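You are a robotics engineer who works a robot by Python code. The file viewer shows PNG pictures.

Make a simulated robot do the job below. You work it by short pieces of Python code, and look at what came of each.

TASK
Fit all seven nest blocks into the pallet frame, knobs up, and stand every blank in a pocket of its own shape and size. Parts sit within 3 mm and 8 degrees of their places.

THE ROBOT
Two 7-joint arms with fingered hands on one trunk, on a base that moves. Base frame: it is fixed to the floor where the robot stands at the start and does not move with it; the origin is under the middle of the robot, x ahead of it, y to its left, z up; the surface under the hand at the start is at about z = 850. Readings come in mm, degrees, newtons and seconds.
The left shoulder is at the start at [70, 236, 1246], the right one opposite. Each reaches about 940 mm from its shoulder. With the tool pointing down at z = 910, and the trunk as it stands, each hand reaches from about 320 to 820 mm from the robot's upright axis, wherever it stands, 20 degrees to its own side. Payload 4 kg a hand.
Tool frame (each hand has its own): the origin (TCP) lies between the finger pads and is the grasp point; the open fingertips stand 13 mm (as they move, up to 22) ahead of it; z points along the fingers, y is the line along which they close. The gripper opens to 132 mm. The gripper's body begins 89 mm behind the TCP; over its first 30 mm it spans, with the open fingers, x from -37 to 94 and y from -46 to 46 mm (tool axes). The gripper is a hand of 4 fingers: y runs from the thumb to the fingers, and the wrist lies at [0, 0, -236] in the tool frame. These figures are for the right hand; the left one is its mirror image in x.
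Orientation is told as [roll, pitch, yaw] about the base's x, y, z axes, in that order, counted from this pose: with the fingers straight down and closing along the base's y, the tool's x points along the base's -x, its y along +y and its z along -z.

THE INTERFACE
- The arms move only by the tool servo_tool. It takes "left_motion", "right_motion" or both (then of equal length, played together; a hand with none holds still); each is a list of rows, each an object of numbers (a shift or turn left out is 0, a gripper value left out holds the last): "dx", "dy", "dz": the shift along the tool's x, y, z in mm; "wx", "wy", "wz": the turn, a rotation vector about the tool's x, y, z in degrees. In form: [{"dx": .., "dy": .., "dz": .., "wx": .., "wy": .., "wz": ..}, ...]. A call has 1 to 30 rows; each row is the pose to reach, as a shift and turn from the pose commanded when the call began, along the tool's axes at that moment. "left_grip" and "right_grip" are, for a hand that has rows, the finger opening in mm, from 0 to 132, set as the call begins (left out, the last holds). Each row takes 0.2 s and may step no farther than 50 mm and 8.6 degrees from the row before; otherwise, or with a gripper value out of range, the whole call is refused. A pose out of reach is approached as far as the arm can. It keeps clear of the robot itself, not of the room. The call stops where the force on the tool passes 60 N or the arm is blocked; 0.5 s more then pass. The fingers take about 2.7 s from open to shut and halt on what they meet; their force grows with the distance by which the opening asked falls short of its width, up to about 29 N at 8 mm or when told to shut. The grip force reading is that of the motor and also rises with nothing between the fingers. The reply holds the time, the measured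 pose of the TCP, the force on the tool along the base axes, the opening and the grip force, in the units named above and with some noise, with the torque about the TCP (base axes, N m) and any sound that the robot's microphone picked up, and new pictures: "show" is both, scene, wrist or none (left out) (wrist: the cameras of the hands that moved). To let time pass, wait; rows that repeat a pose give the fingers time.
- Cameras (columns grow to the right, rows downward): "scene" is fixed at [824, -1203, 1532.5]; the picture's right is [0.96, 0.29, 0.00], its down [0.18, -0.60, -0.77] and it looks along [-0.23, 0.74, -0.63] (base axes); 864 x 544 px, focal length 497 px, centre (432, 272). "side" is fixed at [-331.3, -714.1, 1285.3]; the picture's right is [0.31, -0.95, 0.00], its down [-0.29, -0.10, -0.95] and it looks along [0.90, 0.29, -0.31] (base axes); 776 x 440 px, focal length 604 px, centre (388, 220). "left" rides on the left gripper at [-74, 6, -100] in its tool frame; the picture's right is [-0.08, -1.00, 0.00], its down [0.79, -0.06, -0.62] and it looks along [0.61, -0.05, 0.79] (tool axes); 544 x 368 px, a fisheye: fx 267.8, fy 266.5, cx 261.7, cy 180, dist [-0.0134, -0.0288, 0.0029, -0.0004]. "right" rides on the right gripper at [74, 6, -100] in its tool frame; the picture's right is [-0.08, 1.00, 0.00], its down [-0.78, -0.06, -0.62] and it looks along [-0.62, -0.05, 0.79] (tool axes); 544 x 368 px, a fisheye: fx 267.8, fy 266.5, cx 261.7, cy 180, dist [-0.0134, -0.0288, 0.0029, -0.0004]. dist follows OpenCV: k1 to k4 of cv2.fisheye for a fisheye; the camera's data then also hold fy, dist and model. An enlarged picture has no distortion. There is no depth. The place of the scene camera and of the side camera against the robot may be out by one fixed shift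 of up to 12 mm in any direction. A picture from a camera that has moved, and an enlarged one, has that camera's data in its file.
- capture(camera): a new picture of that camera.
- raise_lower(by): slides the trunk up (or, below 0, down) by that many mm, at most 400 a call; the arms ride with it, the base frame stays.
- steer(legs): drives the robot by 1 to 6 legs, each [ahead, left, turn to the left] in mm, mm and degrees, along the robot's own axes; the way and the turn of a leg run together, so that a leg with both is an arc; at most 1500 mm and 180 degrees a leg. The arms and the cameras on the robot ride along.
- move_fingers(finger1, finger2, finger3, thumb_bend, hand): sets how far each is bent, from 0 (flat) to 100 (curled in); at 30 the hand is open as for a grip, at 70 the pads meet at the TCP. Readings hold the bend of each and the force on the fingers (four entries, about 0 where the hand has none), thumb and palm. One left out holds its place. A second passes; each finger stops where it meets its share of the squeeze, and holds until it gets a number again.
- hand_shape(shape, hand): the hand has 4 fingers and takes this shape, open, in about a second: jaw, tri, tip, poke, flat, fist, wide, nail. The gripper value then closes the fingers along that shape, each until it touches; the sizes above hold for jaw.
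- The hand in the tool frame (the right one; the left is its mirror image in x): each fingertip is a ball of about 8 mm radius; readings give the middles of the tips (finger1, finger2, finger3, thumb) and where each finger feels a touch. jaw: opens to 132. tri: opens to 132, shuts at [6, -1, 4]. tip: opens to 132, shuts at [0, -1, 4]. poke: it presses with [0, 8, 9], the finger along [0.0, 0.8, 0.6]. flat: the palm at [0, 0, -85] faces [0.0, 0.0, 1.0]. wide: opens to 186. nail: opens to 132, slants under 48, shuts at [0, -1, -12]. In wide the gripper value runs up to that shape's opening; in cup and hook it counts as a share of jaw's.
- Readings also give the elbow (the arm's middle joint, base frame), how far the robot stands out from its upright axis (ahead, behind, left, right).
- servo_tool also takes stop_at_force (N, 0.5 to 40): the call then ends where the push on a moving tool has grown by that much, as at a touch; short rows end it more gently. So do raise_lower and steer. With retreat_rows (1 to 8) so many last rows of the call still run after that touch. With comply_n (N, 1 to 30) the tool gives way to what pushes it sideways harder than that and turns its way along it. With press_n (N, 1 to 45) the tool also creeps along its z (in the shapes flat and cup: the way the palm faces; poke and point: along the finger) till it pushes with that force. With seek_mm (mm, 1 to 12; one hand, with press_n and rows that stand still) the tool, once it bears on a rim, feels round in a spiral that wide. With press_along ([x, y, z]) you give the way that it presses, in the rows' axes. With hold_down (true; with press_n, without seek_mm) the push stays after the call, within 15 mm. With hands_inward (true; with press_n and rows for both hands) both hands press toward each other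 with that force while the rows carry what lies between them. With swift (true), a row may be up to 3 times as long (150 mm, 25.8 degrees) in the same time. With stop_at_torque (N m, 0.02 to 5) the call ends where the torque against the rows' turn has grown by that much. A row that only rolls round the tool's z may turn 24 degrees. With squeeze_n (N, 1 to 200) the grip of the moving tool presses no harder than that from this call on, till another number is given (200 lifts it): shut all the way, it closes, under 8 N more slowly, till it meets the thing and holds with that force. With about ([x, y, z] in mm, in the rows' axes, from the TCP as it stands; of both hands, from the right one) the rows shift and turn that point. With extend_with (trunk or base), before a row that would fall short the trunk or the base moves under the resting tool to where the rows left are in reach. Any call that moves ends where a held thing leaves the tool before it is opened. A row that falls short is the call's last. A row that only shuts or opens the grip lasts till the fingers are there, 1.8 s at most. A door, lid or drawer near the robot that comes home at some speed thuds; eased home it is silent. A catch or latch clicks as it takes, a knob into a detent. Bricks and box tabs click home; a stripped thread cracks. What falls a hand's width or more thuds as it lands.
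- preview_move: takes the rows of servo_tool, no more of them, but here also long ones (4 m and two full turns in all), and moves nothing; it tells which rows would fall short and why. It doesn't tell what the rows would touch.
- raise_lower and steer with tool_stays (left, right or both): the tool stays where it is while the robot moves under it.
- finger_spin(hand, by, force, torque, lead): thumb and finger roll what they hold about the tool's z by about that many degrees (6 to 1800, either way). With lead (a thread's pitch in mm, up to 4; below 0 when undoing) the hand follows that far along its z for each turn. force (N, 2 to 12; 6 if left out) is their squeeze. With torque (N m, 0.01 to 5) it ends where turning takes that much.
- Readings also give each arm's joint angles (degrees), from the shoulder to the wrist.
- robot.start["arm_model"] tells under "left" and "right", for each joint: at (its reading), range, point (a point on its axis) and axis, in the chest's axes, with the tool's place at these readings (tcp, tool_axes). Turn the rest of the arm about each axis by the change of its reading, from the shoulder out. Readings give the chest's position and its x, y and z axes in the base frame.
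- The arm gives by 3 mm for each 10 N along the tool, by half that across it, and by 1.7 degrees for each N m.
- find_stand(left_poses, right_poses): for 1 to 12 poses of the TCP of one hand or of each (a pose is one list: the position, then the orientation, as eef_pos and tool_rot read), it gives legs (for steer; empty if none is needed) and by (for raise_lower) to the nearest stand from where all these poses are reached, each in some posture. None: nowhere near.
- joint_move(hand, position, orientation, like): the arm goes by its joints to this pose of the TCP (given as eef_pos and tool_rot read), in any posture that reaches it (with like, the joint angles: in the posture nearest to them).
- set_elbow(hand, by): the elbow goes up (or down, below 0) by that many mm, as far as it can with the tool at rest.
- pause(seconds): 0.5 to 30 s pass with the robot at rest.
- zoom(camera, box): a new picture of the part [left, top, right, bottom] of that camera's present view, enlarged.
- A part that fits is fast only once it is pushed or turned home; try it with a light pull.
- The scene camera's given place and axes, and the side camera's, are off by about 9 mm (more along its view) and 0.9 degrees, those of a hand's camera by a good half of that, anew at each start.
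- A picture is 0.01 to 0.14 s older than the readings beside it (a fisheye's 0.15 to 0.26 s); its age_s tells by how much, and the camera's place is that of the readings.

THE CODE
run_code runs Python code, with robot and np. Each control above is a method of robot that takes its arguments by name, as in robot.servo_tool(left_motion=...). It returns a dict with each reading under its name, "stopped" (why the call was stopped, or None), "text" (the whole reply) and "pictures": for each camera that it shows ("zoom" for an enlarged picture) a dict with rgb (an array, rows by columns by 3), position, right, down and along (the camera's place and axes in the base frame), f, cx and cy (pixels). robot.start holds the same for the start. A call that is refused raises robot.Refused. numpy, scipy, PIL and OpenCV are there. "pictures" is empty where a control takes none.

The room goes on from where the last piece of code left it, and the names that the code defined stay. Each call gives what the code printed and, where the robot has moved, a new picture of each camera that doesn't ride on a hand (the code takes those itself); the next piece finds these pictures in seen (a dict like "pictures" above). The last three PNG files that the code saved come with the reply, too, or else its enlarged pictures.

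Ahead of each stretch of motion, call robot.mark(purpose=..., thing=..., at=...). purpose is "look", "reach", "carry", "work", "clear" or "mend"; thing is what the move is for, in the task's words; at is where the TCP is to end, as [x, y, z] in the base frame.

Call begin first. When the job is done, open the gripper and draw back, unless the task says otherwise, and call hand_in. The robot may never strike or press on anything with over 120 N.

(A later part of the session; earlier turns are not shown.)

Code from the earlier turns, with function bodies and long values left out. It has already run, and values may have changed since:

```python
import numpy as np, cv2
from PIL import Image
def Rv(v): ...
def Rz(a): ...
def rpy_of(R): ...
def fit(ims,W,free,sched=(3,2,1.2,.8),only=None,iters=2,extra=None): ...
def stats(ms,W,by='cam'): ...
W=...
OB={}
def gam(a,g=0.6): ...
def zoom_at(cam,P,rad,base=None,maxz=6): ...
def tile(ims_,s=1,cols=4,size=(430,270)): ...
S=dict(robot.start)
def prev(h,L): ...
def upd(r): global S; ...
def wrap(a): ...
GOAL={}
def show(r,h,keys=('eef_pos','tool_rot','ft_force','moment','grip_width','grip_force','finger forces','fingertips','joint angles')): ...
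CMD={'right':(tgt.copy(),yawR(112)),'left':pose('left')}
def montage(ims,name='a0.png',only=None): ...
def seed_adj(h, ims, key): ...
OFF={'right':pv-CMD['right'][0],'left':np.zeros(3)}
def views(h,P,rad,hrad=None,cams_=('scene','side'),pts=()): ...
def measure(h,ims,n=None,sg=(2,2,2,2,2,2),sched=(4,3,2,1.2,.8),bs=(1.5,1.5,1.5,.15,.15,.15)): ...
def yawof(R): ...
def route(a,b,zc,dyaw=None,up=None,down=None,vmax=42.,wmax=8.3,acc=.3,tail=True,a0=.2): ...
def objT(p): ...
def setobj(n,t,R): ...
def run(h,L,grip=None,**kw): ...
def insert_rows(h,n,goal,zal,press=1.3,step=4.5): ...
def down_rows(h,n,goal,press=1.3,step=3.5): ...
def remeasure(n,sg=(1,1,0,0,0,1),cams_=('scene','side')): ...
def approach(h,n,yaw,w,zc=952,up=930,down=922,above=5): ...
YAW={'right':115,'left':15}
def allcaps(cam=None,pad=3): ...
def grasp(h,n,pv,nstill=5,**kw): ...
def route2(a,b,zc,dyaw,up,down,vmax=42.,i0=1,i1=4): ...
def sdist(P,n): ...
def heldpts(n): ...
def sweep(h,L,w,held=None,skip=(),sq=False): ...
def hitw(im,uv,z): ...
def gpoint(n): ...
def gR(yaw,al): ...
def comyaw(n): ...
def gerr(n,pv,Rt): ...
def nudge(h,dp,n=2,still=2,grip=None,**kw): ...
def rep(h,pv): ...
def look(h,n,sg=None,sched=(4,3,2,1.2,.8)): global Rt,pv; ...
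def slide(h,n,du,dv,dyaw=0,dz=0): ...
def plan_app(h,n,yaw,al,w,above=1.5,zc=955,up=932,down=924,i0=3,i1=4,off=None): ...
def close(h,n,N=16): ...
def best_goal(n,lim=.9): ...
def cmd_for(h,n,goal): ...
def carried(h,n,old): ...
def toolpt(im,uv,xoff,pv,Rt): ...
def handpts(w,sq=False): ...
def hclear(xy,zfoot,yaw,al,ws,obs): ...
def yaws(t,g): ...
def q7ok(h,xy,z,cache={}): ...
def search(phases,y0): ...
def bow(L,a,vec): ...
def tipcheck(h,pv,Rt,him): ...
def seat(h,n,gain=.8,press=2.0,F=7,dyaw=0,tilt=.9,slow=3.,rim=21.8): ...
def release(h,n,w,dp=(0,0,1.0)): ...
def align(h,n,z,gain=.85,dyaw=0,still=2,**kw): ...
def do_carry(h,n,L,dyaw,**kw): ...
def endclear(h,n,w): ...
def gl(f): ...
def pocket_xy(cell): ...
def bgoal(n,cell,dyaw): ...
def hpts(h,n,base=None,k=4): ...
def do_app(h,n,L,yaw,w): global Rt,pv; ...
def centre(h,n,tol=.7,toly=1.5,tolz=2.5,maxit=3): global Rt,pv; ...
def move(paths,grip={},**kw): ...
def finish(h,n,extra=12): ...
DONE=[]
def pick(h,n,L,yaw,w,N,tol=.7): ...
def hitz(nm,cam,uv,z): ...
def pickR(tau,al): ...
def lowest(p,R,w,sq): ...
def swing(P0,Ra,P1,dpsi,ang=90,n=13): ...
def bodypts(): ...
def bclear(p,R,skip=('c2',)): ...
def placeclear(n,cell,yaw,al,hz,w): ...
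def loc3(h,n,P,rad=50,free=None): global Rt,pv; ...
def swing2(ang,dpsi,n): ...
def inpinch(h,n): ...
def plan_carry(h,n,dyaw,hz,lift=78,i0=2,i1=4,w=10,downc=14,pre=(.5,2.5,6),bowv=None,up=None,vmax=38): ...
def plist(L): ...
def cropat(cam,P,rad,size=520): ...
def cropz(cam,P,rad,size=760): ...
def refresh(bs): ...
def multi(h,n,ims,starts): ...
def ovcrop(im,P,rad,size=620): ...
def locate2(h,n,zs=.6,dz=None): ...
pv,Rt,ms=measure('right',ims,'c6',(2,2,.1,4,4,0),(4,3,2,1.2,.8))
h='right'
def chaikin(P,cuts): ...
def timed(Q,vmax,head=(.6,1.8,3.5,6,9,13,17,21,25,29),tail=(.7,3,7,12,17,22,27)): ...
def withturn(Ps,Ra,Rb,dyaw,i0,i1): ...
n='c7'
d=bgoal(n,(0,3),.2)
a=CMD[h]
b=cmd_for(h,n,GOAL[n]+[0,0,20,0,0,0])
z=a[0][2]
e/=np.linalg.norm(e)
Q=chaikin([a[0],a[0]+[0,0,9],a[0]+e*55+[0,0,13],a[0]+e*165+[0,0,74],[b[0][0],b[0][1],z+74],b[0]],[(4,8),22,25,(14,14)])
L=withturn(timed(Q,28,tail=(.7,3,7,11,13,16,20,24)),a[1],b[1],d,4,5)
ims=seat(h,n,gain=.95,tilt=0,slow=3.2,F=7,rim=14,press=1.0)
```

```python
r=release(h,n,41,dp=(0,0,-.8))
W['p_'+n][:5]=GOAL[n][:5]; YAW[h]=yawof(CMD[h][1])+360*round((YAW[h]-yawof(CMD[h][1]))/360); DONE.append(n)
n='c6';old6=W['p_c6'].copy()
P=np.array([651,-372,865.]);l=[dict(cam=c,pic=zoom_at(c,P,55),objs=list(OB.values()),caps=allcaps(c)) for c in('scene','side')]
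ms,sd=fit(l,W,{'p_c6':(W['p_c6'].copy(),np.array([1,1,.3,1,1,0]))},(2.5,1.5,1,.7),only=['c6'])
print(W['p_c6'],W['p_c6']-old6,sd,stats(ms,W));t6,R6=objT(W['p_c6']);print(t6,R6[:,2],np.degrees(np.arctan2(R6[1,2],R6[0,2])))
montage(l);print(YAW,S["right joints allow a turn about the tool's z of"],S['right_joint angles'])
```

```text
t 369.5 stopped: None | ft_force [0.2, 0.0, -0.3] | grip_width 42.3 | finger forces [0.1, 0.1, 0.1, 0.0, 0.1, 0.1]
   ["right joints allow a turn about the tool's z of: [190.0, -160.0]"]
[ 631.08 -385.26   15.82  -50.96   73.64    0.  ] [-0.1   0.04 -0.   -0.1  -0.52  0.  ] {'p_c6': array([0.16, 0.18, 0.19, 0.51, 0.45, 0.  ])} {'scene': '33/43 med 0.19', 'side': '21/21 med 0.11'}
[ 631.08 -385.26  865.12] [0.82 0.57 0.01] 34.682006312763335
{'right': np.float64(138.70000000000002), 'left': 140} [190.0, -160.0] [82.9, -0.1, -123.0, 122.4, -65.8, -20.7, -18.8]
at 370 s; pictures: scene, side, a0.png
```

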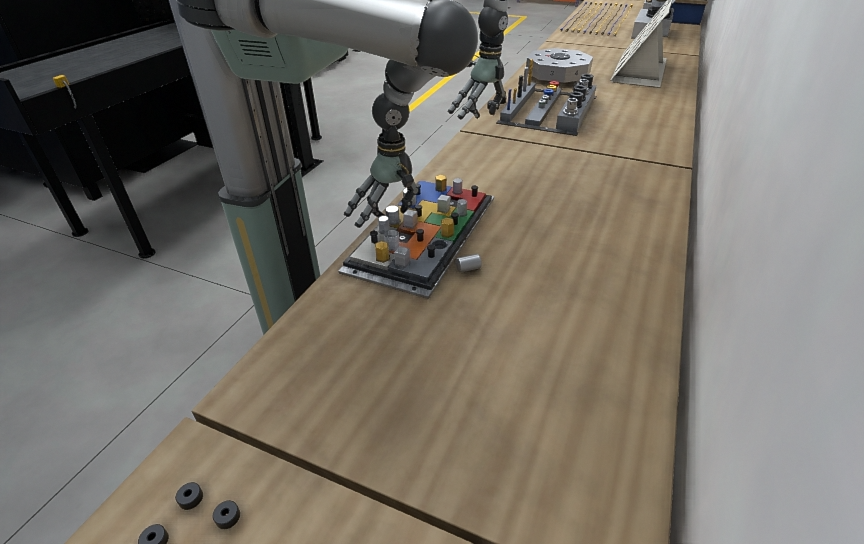

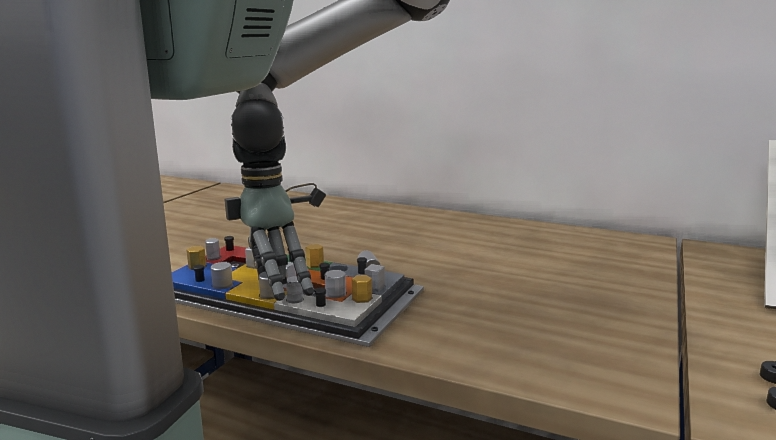

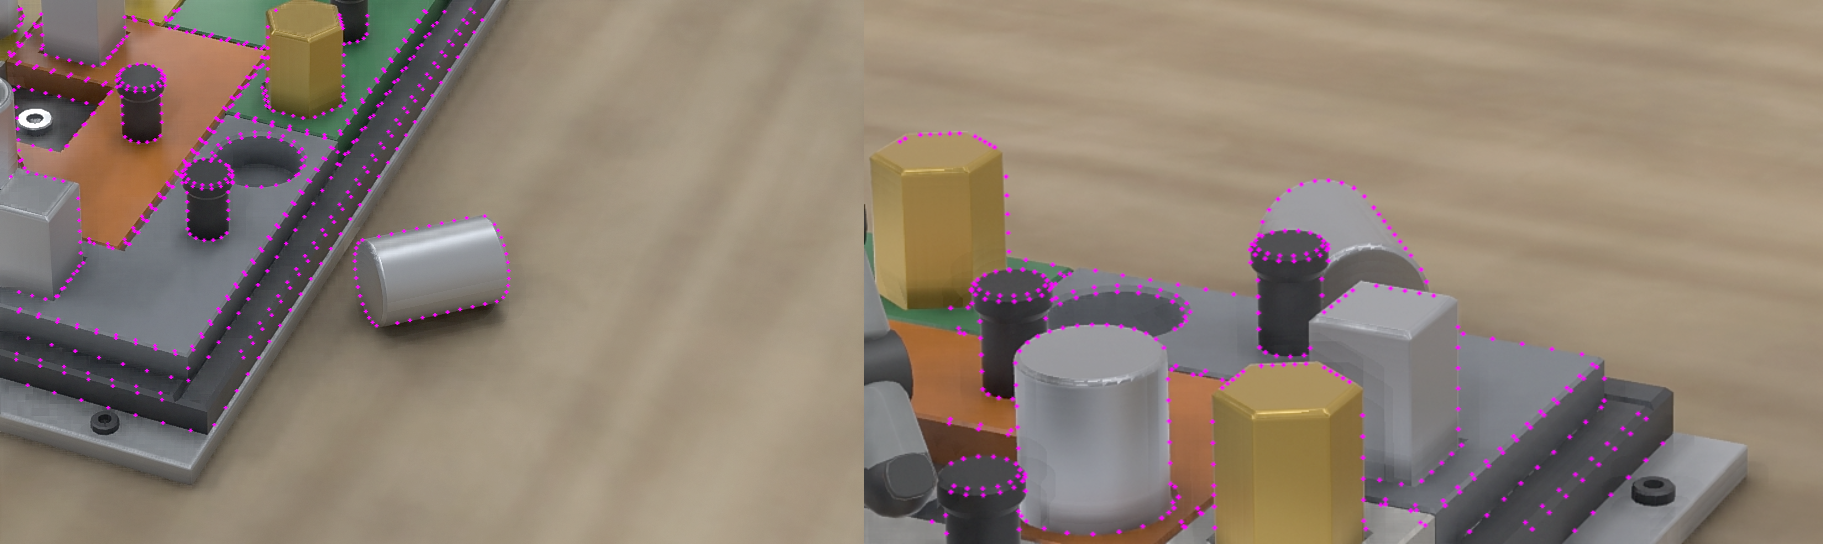

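```python
PHI=34.6;AX=np.array([np.cos(np.radians(PHI)),np.sin(np.radians(PHI)),0]);NP=np.cross([0,0,1.],AX)
PC6=np.array([-.2,-.1,3.7]);P6=np.r_[(t6+AX*36)[:2],849.3+15.85]
def R6of(tau,al): return Rv(NP*tau)@gR(PHI+180,al)
for tau in(0,10,15,20):
    R_=R6of(tau,3);p_=P6-R_@PC6
    H=np.vstack([bodypts()*[-1,1,1,1],handpts(28,True),handpts(46)]);A=p_+H[:,:3]@R_.T
    print(tau,rpy_of(R_),'lowest idle/finger/thumb',lowest(p_,R_,46,False),lowest(p_,R_,28,True),sorted((round(float((sdist(A,m)-H[:,3]).min()),1),m) for m in OB if m!='c6')[:3])
TAU=15;Rg=R6of(TAU,3);b=(P6-Rg@PC6+[0,0,2.5]-np.array([.7,1.6,-2.8]),Rg);d=wrap(yawof(Rg)-YAW[h])
L=route2(CMD[h],b,955,d,940,915,i0=3,i1=3,vmax=36);plist(L);print(d,len(L),sweep(h,L,46),prev(h,L))
```

```text
0 [   3.     0.  -145.4] lowest idle/finger/thumb (np.float64(27.9), np.float64(4.8), np.float64(2.8)) (np.float64(10.6), np.float64(4.3), np.float64(3.3)) [(13.8, 'frame'), (18.8, 'h3'), (20.4, 'gray')]
10 [   3.   -10.  -145.4] lowest idle/finger/thumb (np.float64(23.6), np.float64(4.9), np.float64(3.0)) (np.float64(6.6), np.float64(4.4), np.float64(3.4)) [(15.5, 'frame'), (21.4, 'h3'), (23.5, 'gray')]
15 [   3.   -15.  -145.4] lowest idle/finger/thumb (np.float64(21.2), np.float64(5.1), np.float64(3.1)) (np.float64(4.5), np.float64(4.6), np.float64(3.6)) [(16.3, 'frame'), (22.7, 'h3'), (24.9, 'gray')]
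20 [   3.   -20.  -145.4] lowest idle/finger/thumb (np.float64(18.7), np.float64(5.2), np.float64(3.4)) (np.float64(2.5), np.float64(4.8), np.float64(3.8)) [(16.9, 'frame'), (23.9, 'h3'), (26.1, 'gray')]
(445,-283,916|139) (445,-283,934|139) (460,-289,953|139) (486,-299,955|142) (513,-309,955|150) (539,-319,955|158) (565,-329,955|165) (591,-339,955|173) (617,-349,953|-180) (642,-359,946|-172) (659,-365,926|-165) (661,-366,902|-157) (661,-366,887|-149) (661,-366,878|-145) (661,-366,875|-145) (661,-366,874|-145) (661,-366,874|-145)
75.89999999999998 17 [(3.1, 'c3', 'hand', 0), (4.4, 'q3', 'hand', 0), (6.3, 'c7', 'hand', 0), (7.2, 'c6', 'hand', 14)] every row is in reach
right fingertips at the last pose, as now bent (base frame): [[736.0, -428.0, 879.0], [676.0, -388.0, 870.0], [704.0, -457.0, 896.0], [643.0, -340.0, 869.0]]
at 370 s; pictures: scene, side
```

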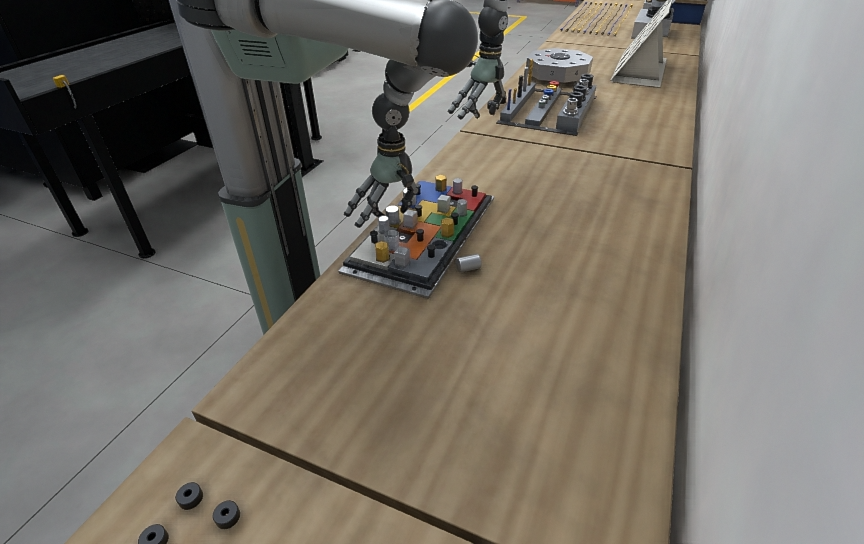

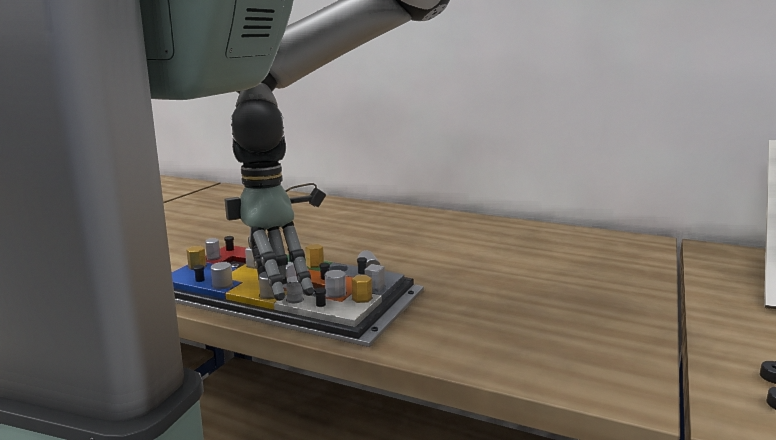

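```python
L=route2(CMD[h],b,955,d,940,915,i0=3,i1=4,vmax=36);plist(L);print(len(L),sweep(h,L,46))
robot.mark(purpose='mend',thing='large round blank lying on the bench',at=[float(v) for v in b[0]])
r=run(h,L,46);YAW[h]+=d;show(r,h,('eef_pos','tool_rot','ft_force','grip_width','fingertips','joint angles'))
ims=loc3(h,n,P6,50,free=(.5,.5,.1,.4,.4,0));montage(ims[:3])
def err6():
    t_,R_=objT(W['p_c6']);ax=R_[:,2];q=pv+Rt@PC6-t_
    print('pinch from foot',round(q@ax,2),'sideways',round(q@np.cross([0,0,1],ax),2),'above axis',round((pv+Rt@PC6)[2]-865.15,2),'axis vs pinch',round(np.degrees(np.arcsin(ax@Rt[:,1])),2))
err6()
```

```text
(445,-283,916|139) (445,-283,935|139) (459,-288,952|139) (482,-297,955|142) (506,-307,955|150) (530,-316,955|158) (554,-325,955|165) (578,-334,955|173) (602,-343,955|-180) (626,-352,952|-172) (648,-361,943|-165) (660,-365,922|-157) (661,-366,900|-149) (661,-366,886|-145) (661,-366,878|-145) (661,-366,875|-145) (661,-366,874|-145) (661,-366,874|-145)
18 [(3.1, 'c3', 'hand', 0), (4.4, 'q3', 'hand', 0), (6.3, 'c7', 'hand', 0), (7.2, 'c6', 'hand', 15)]
t 373.2 stopped: None | eef_pos [660.4, -364.7, 872.6] | tool_rot [3.0, -15.0, -145.6] | ft_force [-0.4, 0.3, -0.7] | grip_width 46.4 | fingertips [[22.7, 96.0, -5.8], [0.2, 30.6, 5.5], [-22.5, 102.3, -13.2], [-0.6, -31.8, 3.0]] | joint angles [87.0, 4.1, -131.4, 81.0, -61.2, 11.2, -137.4]
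   ["right joints allow a turn about the tool's z of: [320.0, -40.0]"]
vTCP [ 660.94 -363.74  872.26] [   2.91  -15.04 -145.65] -cmd [ 0.04  1.95 -1.71]
c6 [ 631.07 -385.26   15.93  -50.92   73.67    0.  ] sd [0.11 0.11 0.08 0.25 0.22 0.  ] {'right': '92/108 med 0.16', 'side': '19/21 med 0.15', 'scene': '27/29 med 0.14'}
visual-reading [ 0.54  0.96 -0.34] ['h3', 'gray', 'q3', 'c5']
pinch from foot 35.68 sideways 0.63 above axis 3.59 axis vs pinch 0.47
at 373 s; pictures: scene, side, a0.png
```

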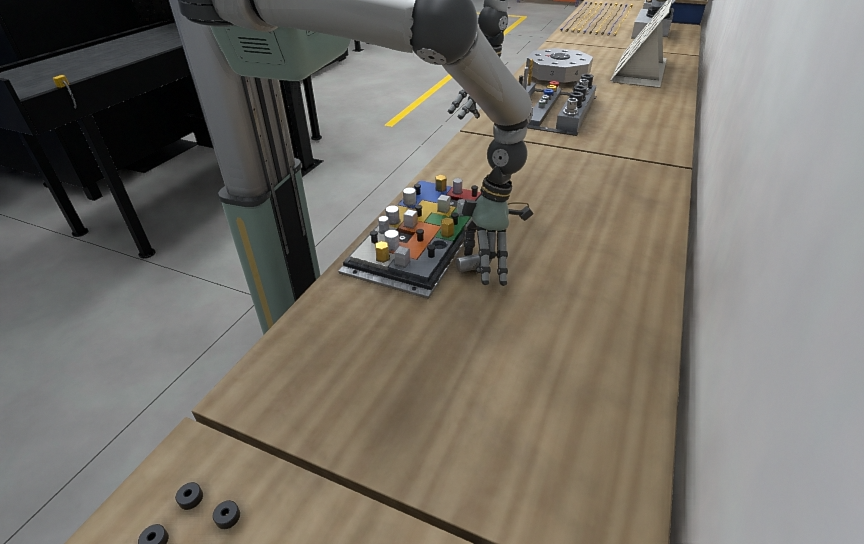

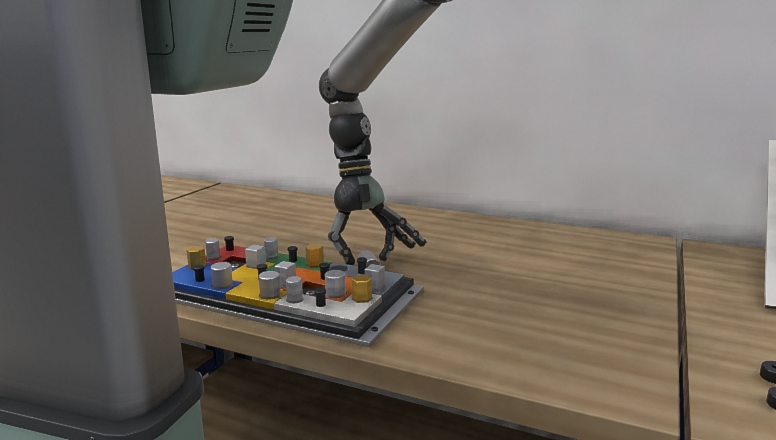

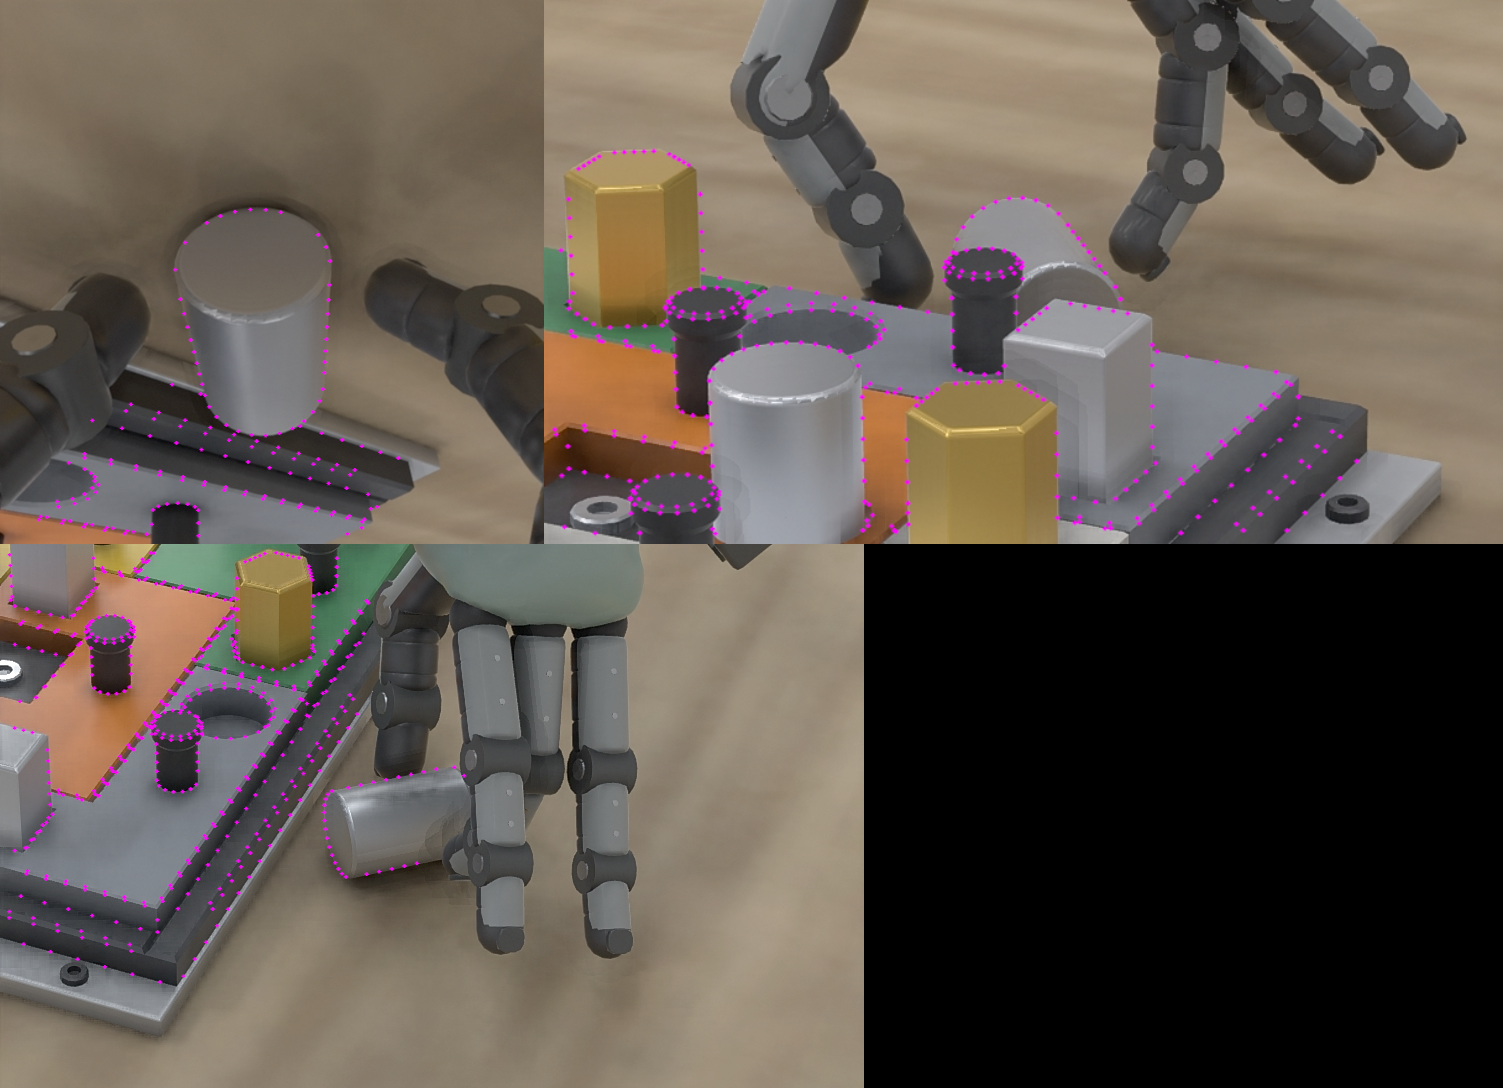

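```python
r=nudge(h,np.array([0,0,-3.4])+AX*.7-NP*.4,2,2);show(r,h,('eef_pos','ft_force','finger forces'))
ims=loc3(h,n,P6,50,free=(.3,.3,.05,.3,.3,0));err6()
```

```text
t 374.1 stopped: None | eef_pos [659.7, -364.0, 869.1] | ft_force [-0.2, 0.1, -0.3] | finger forces [0.0, 0.0, 0.0, 0.0, 0.0, 0.0]
   ["right joints allow a turn about the tool's z of: [320.0, -40.0]"]
vTCP [ 661.18 -362.67  869.2 ] [   2.94  -15.1  -145.66] -cmd [-0.54  2.95 -1.38]
c6 [ 631.08 -385.25   15.96  -50.95   73.71    0.  ] sd [0.1  0.1  0.05 0.21 0.19 0.  ] {'right': '96/106 med 0.14', 'side': '19/21 med 0.13', 'scene': '26/29 med 0.13'}
visual-reading [1.48 1.33 0.1 ] ['h3', 'gray', 'q3', 'c5']
pinch from foot 36.43 sideways 1.38 above axis 0.53 axis vs pinch 0.48
at 374 s; pictures: scene, side, 1721_zoom.png, 1723_zoom.png, 1725_zoom.png
```

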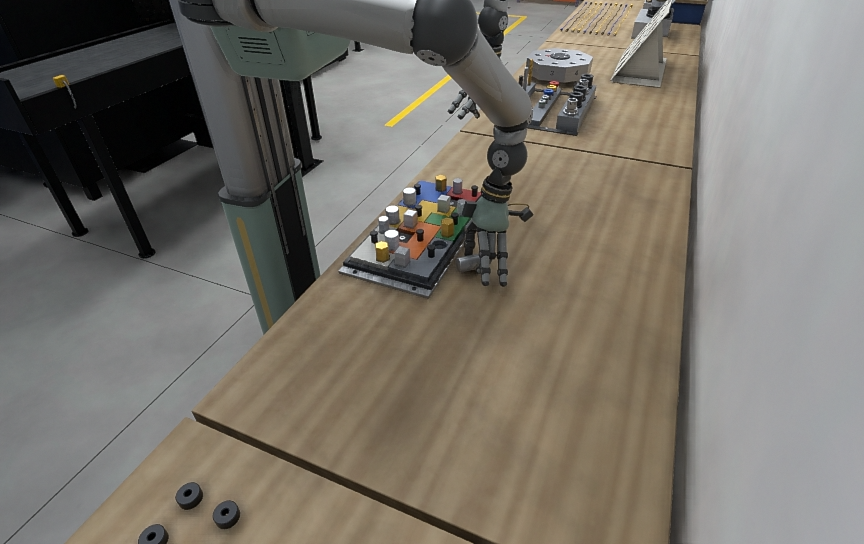

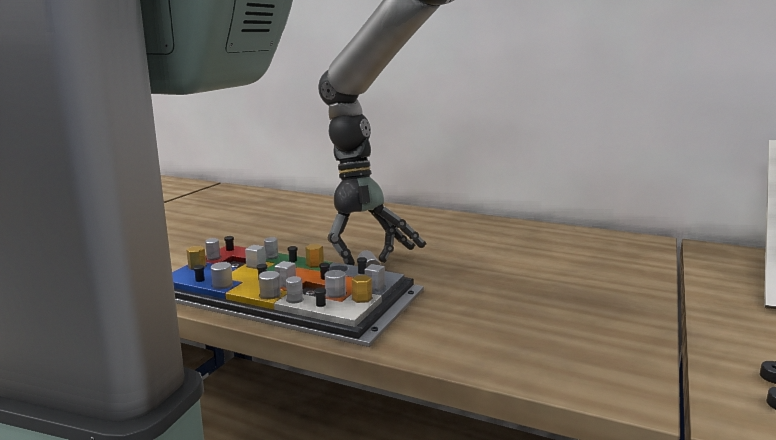

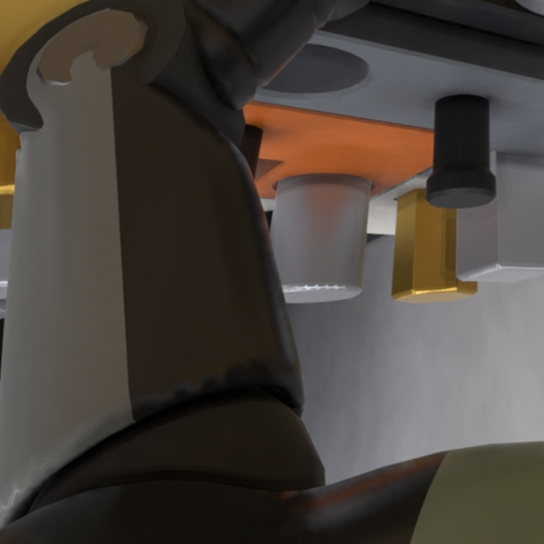

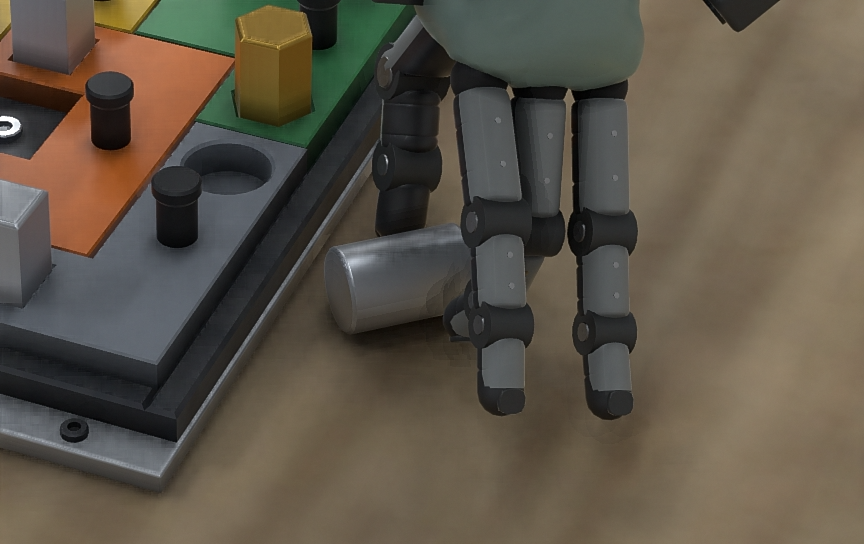

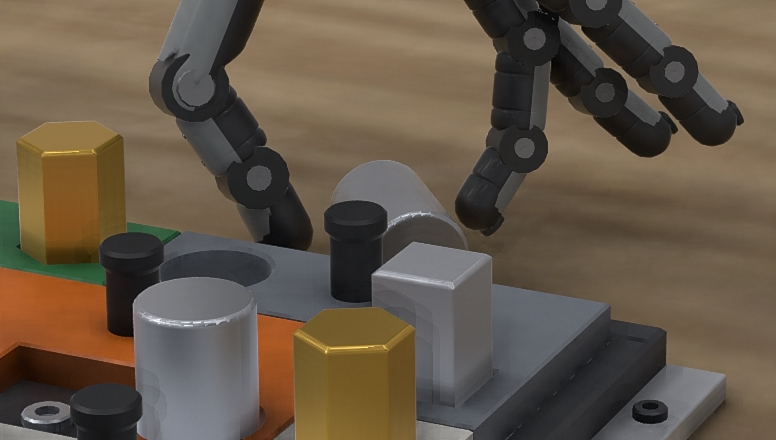

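```python
b=(CMD[h][0]+np.array([0,0,-.45])-NP*1.0,CMD[h][1])
r=move({h:[b,b]},{h:0},squeeze_n=15);show(r,h,('ft_force','grip_width','grip_force','finger forces','fingertips'))
if max(r['right_finger forces'])<11:r=upd(robot.pause(seconds=.5));show(r,h,('ft_force','grip_width','grip_force','finger forces','fingertips'))
ims=loc3(h,n,P6,50,free=(1.5,1.5,.5,1.5,1.5,0));err6();montage(ims[:3])
```

```text
t 375.0 stopped: None | ft_force [0.0, 0.6, -0.3] | grip_width 32.5 | grip_force 0.1 | finger forces [0.0, 0.1, 0.0, 0.0, 0.4, 0.1] | fingertips [[22.6, 100.9, -10.8], [0.1, 23.8, 5.5], [-22.5, 102.3, -13.2], [-0.2, -24.9, 3.3]]
   ['right_touch: [-, -, -, [0.3, -15.1, 3.4]]', "right joints allow a turn about the tool's z of: [320.0, -40.0]"]
t 375.5 stopped: None | ft_force [-0.1, 0.8, -1.4] | grip_width 29.1 | grip_force 15.0 | finger forces [0.0, 8.4, 0.0, 0.0, 8.7, 0.0] | fingertips [[23.4, 98.2, -7.5], [0.4, 20.4, 3.8], [-22.6, 100.9, -10.8], [-0.2, -22.3, 2.2]]
   ['right_touch: [-, [0.3, 14.3, 4.0], -, [-0.5, -16.4, 3.2]]']
vTCP [ 661.44 -363.32  868.34] [   2.96  -15.05 -145.69] -cmd [-0.84  3.12 -1.78]
c6 [ 630.72 -384.46   15.92  -51.7    73.98    0.  ] sd [0.12 0.12 0.13 0.41 0.37 0.  ] {'right': '65/75 med 0.09', 'side': '18/18 med 0.15', 'scene': '25/29 med 0.19'}
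visual-reading [ 0.34 -0.02 -0.76] ['h3', 'gray', 'q3', 'c5']
pinch from foot 36.14 sideways -0.34 above axis -0.33 axis vs pinch 0.12
at 376 s; pictures: scene, side, a0.png
```

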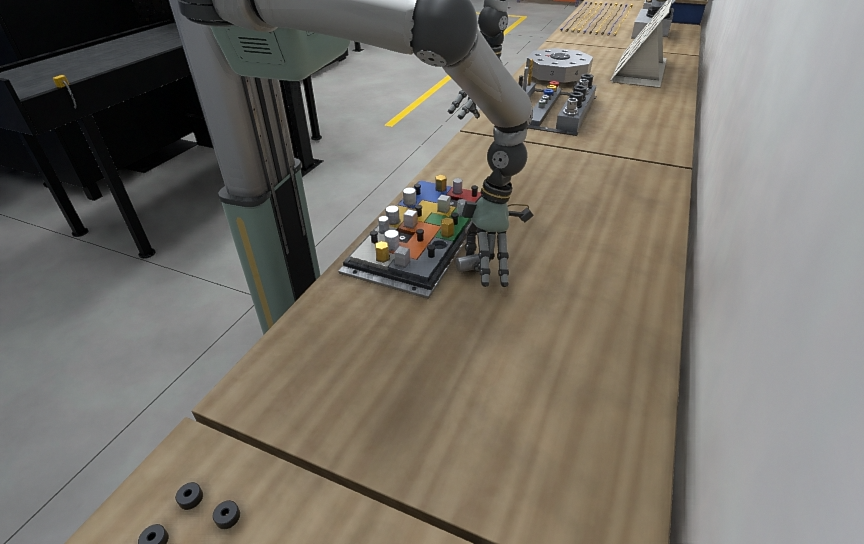

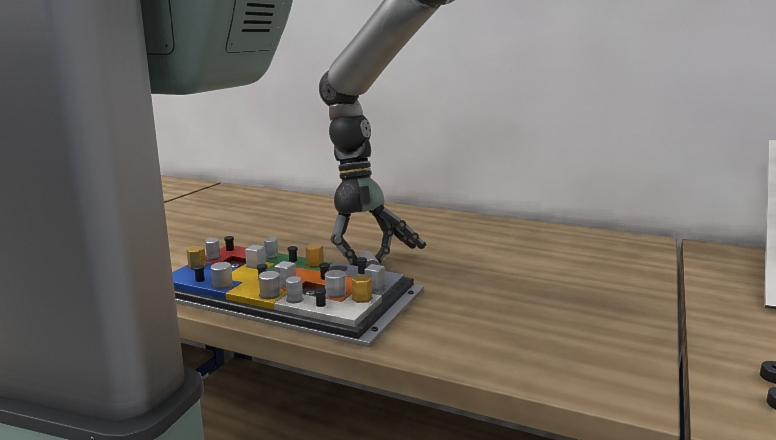

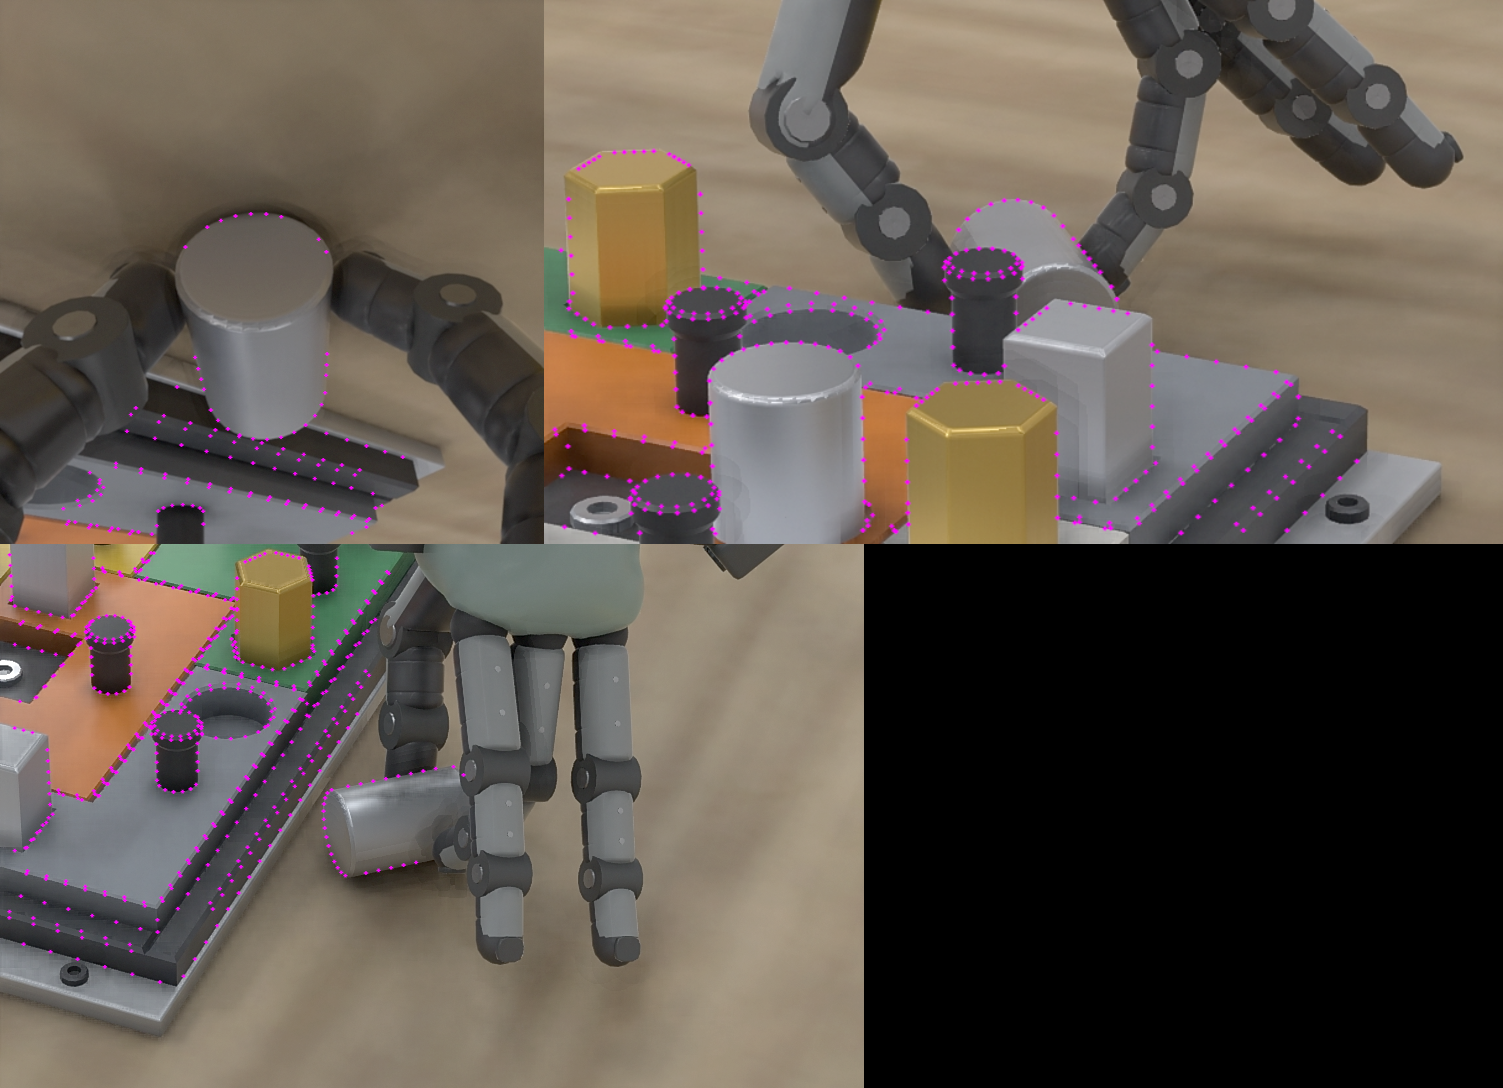

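```python
a=CMD[h];zs=[.2,.9,2.5,5.5,9.5,14,18.5,22.5,26,28.7,30.3,31,31,31]
L=[(a[0]+np.array([0,0,z_])+AX*4*min(1,z_/16),a[1]) for z_ in zs]
robot.mark(purpose='mend',thing='large round blank, standing it up',at=[float(v) for v in L[-1][0]])
r=run(h,L);show(r,h,('eef_pos','ft_force','grip_width','grip_force','finger forces','fingertips'))
Pp=CMD[h][0]+OFF[h]+CMD[h][1]@PC6
ims=views(h,Pp-[0,0,12],50,60);montage([{**i,'objs':[]} for i in ims[:3]]) if False else Image.fromarray(tile([gam(i['pic']['rgb']) for i in ims[:3]],cols=3,size=(620,480))).save('a0.png')
```

```text
t 378.5 stopped: None | eef_pos [665.8, -362.7, 899.9] | ft_force [0.2, -1.1, -2.4] | grip_width 28.4 | grip_force 15.0 | finger forces [0.0, 12.4, 0.1, 0.0, 12.5, 0.0] | fingertips [[22.4, 84.0, 1.6], [0.4, 20.4, 3.8], [-22.6, 81.1, 2.0], [-0.2, -22.3, 2.2]]
   ['right_touch: [-, [0.3, 15.3, 4.0], -, [0.7, -16.5, 2.4]]', "right joints allow a turn about the tool's z of: [320.0, -40.0]"]
at 379 s; pictures: scene, side, a0.png
```

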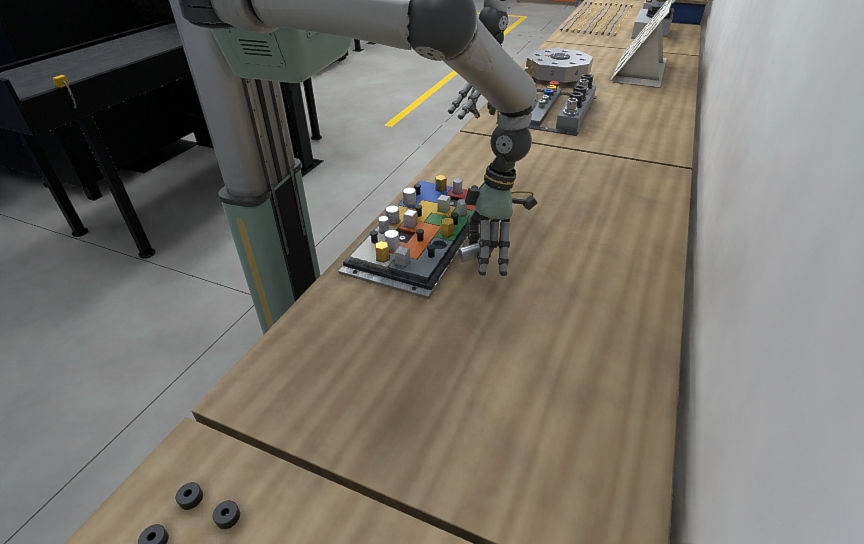

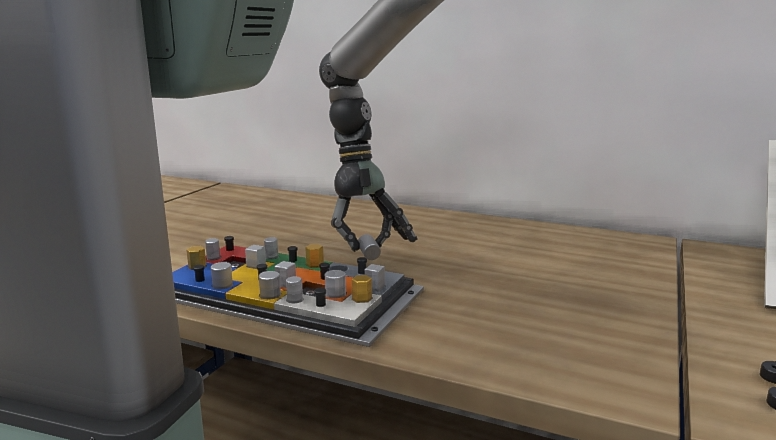

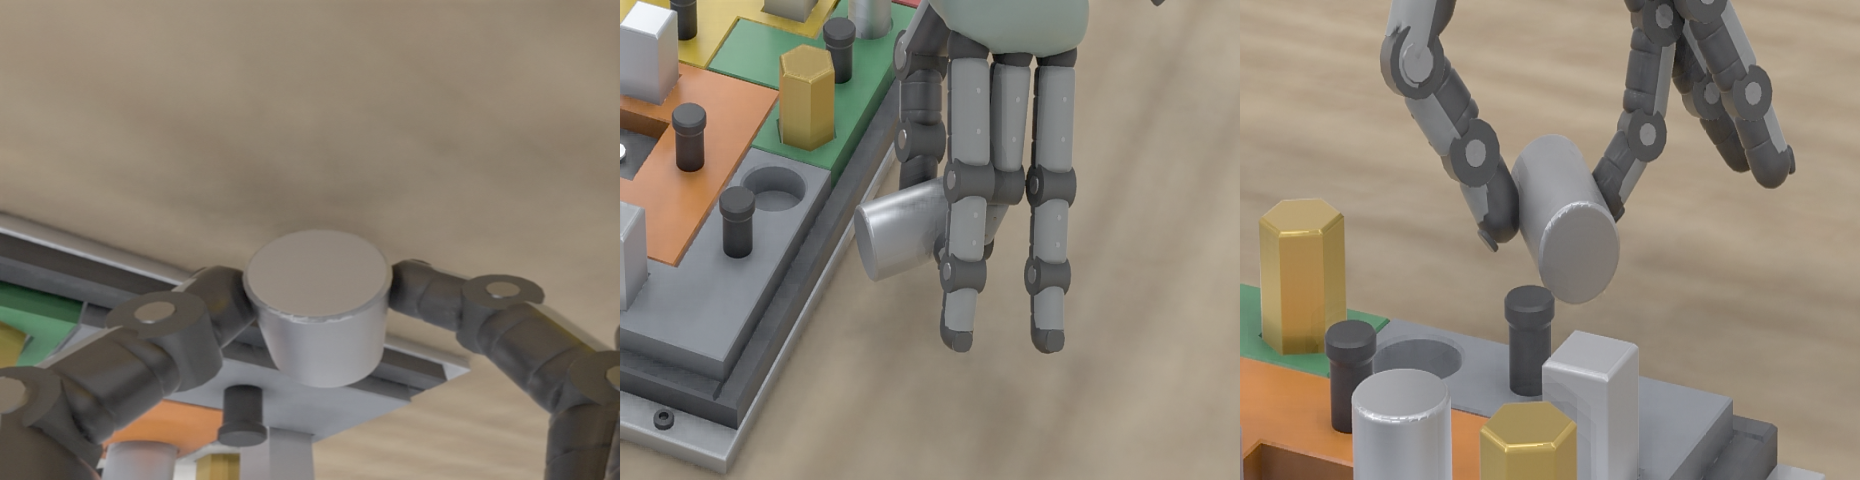

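```python
def guess6(a_,Pp,l=36.2):
    ax=Rv(-NP*a_)@AX;R_=Rv(-NP*a_)@Rv(NP*90);setobj('c6',Pp-ax*l,R_);return W['p_c6'].copy()
def st6():
    t_,R_=objT(W['p_c6']);ax=R_[:,2];q=pv+Rt@PC6-t_;lat=np.cross(Rt[:,1],ax);lat/=np.linalg.norm(lat)
    print('elevation',round(np.degrees(np.arctan2(ax[2],ax@AX)),1),'side lean',round(np.degrees(np.arcsin(ax@NP)),1),'pinch from foot',round(q@ax,2),'lateral',round(q@lat,2),'along pinch',round(q@np.cross(ax,lat),2),'pinch height',round((pv+Rt@PC6)[2]-849.3,2))
guess6(15,Pp);ims=loc3(h,n,Pp-AX*12,55,free=(3,3,3,5,5,0));st6()
ims=loc3(h,n,Pp-AX*12,55,free=(1,1,1,2,2,0));st6();montage(ims[:3])
for tau in(-35,-40,-45,-50,-60):
  for sh in(0,12):
    R_=R6of(tau,3);p_=np.r_[(Pp+AX*(sh-9))[:2],849.3+35]-R_@PC6
    H=np.vstack([bodypts()*[-1,1,1,1],handpts(28,True)]);A=p_+H[:,:3]@R_.T
    print(tau,sh,'lowest',round((A[:,2]-H[:,3]).min()-849.3,1),sorted((round(float((sdist(A,m)-H[:,3]).min()),1),m) for m in OB if m!='c6')[:3])
```

```text
vTCP [ 666.31 -362.91  898.45] [   2.94  -14.98 -145.66] -cmd [ 0.74  1.26 -2.67]
c6 [ 636.08 -384.15   42.78  -48.75   69.01    0.  ] sd [0.11 0.1  0.12 0.4  0.35 0.  ] {'right': '39/47 med 0.10', 'side': '34/34 med 0.14', 'scene': '27/28 med 0.13'}
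visual-reading [ 0.51 -0.21 -1.45] ['h3', 'gray', 'q3', 'c5']
elevation 5.5 side lean 0.6 pinch from foot 35.9 lateral -0.61 along pinch 0.14 pinch height 45.63
vTCP [ 666.32 -362.92  898.45] [   2.94  -14.98 -145.67] -cmd [ 0.74  1.26 -2.67]
c6 [ 636.1  -384.17   42.8   -48.85   69.02    0.  ] sd [0.12 0.1  0.11 0.4  0.35 0.  ] {'right': '37/44 med 0.10', 'side': '34/34 med 0.14', 'scene': '27/28 med 0.13'}
visual-reading [ 0.52 -0.22 -1.45] ['h3', 'gray', 'q3', 'c5']
elevation 5.4 side lean 0.7 pinch from foot 35.9 lateral -0.58 along pinch 0.15 pinch height 45.63
-35 0 lowest 16.0 [(16.9, 'h3'), (21.5, 'gray'), (21.6, 'frame')]
-35 12 lowest 16.0 [(20.6, 'h3'), (27.1, 'frame'), (27.3, 'gray')]
-40 0 lowest 14.2 [(15.2, 'h3'), (19.6, 'gray'), (20.5, 'green')]
-40 12 lowest 14.2 [(18.9, 'h3'), (21.8, 'gray'), (25.5, 'green')]
-45 0 lowest 12.6 [(13.6, 'gray'), (16.1, 'h3'), (18.7, 'green')]
-45 12 lowest 12.6 [(13.9, 'gray'), (17.5, 'h3'), (22.9, 'green')]
-50 0 lowest 11.0 [(6.6, 'gray'), (17.1, 'green'), (17.6, 'h3')]
-50 12 lowest 11.0 [(6.2, 'gray'), (16.3, 'h3'), (20.2, 'green')]
-60 0 lowest 8.1 [(-3.1, 'gray'), (7.7, 'q2'), (15.3, 'frame')]
-60 12 lowest 8.1 [(-8.8, 'gray'), (12.3, 'q2'), (14.7, 'green')]
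at 379 s; pictures: a0.png
```

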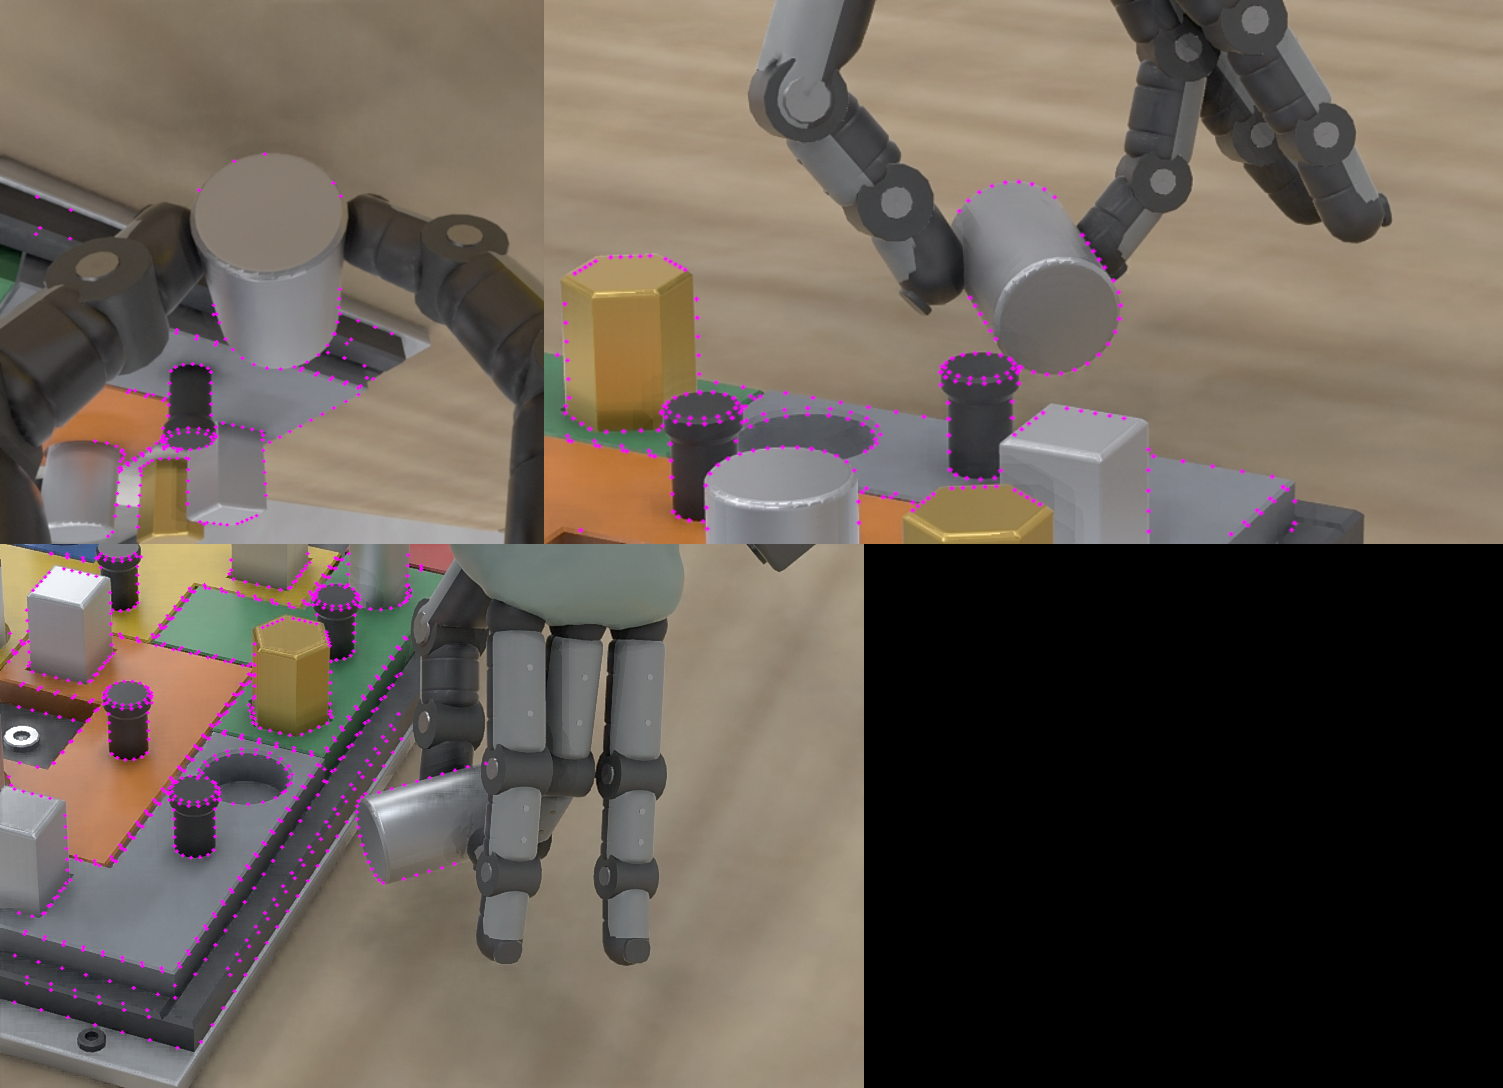

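```python
def about6(Pc,tau,yawadd=0):
    R_=Rz(yawadd)@R6of(tau,3);return (np.array(Pc)-R_@PC6,R_)
a=CMD[h];Pc0=a[0]+a[1]@PC6;Pc1=Pc0-NP*12+AX*3+[0,0,-.5]
w_=np.array([.35,.75,1,1,1,1,1,1,.75,.35]);f_=np.cumsum(w_)/w_.sum()
L=[about6(Pc0+(Pc1-Pc0)*s,15-65*s) for s in f_];L+=[L[-1]]*2
print(sweep(h,L,28,n,sq=True),prev(h,L))
for dz,dx in((0,0),(-6,0),(-10,-12)):
    p_,R_=L[-1];H=np.vstack([bodypts()*[-1,1,1,1],handpts(28,True)]);A=p_+OFF[h]+[0,0,dz]+AX*dx+H[:,:3]@R_.T
    print('lowest',round((A[:,2]-H[:,3]).min()-849.3,1),sorted((round(float((sdist(A,m)-H[:,3]).min()),1),m) for m in OB if m!='c6')[:3])
```

```text
[(24.9, 'frame', 'held', 0), (32.2, 'gray', 'held', 0), (33.6, 'h3', 'hand', 8), (35.9, 'green', 'hand', 9)] right hand would fall short: row 9, 10, 11, 12 (row 9: joint 3, 7 at its end (1 is at the shoulder); short by 2.0 mm and 7.0 degrees; another posture of the arm reaches the last pose; with extend_with the robot looks for a place from which the rows are in reach)
right fingertips at the last pose, as now bent (base frame): [[730.0, -436.0, 919.0], [685.0, -391.0, 898.0], [705.0, -450.0, 883.0], [661.0, -354.0, 897.0]]
lowest 21.1 [(16.0, 'gray'), (31.6, 'h3'), (32.7, 'q2')]
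lowest 15.1 [(10.0, 'gray'), (28.1, 'q2'), (29.4, 'green')]
lowest 11.1 [(6.1, 'gray'), (19.4, 'q2'), (22.9, 'frame')]
at 379 s; pictures: scene, side
```

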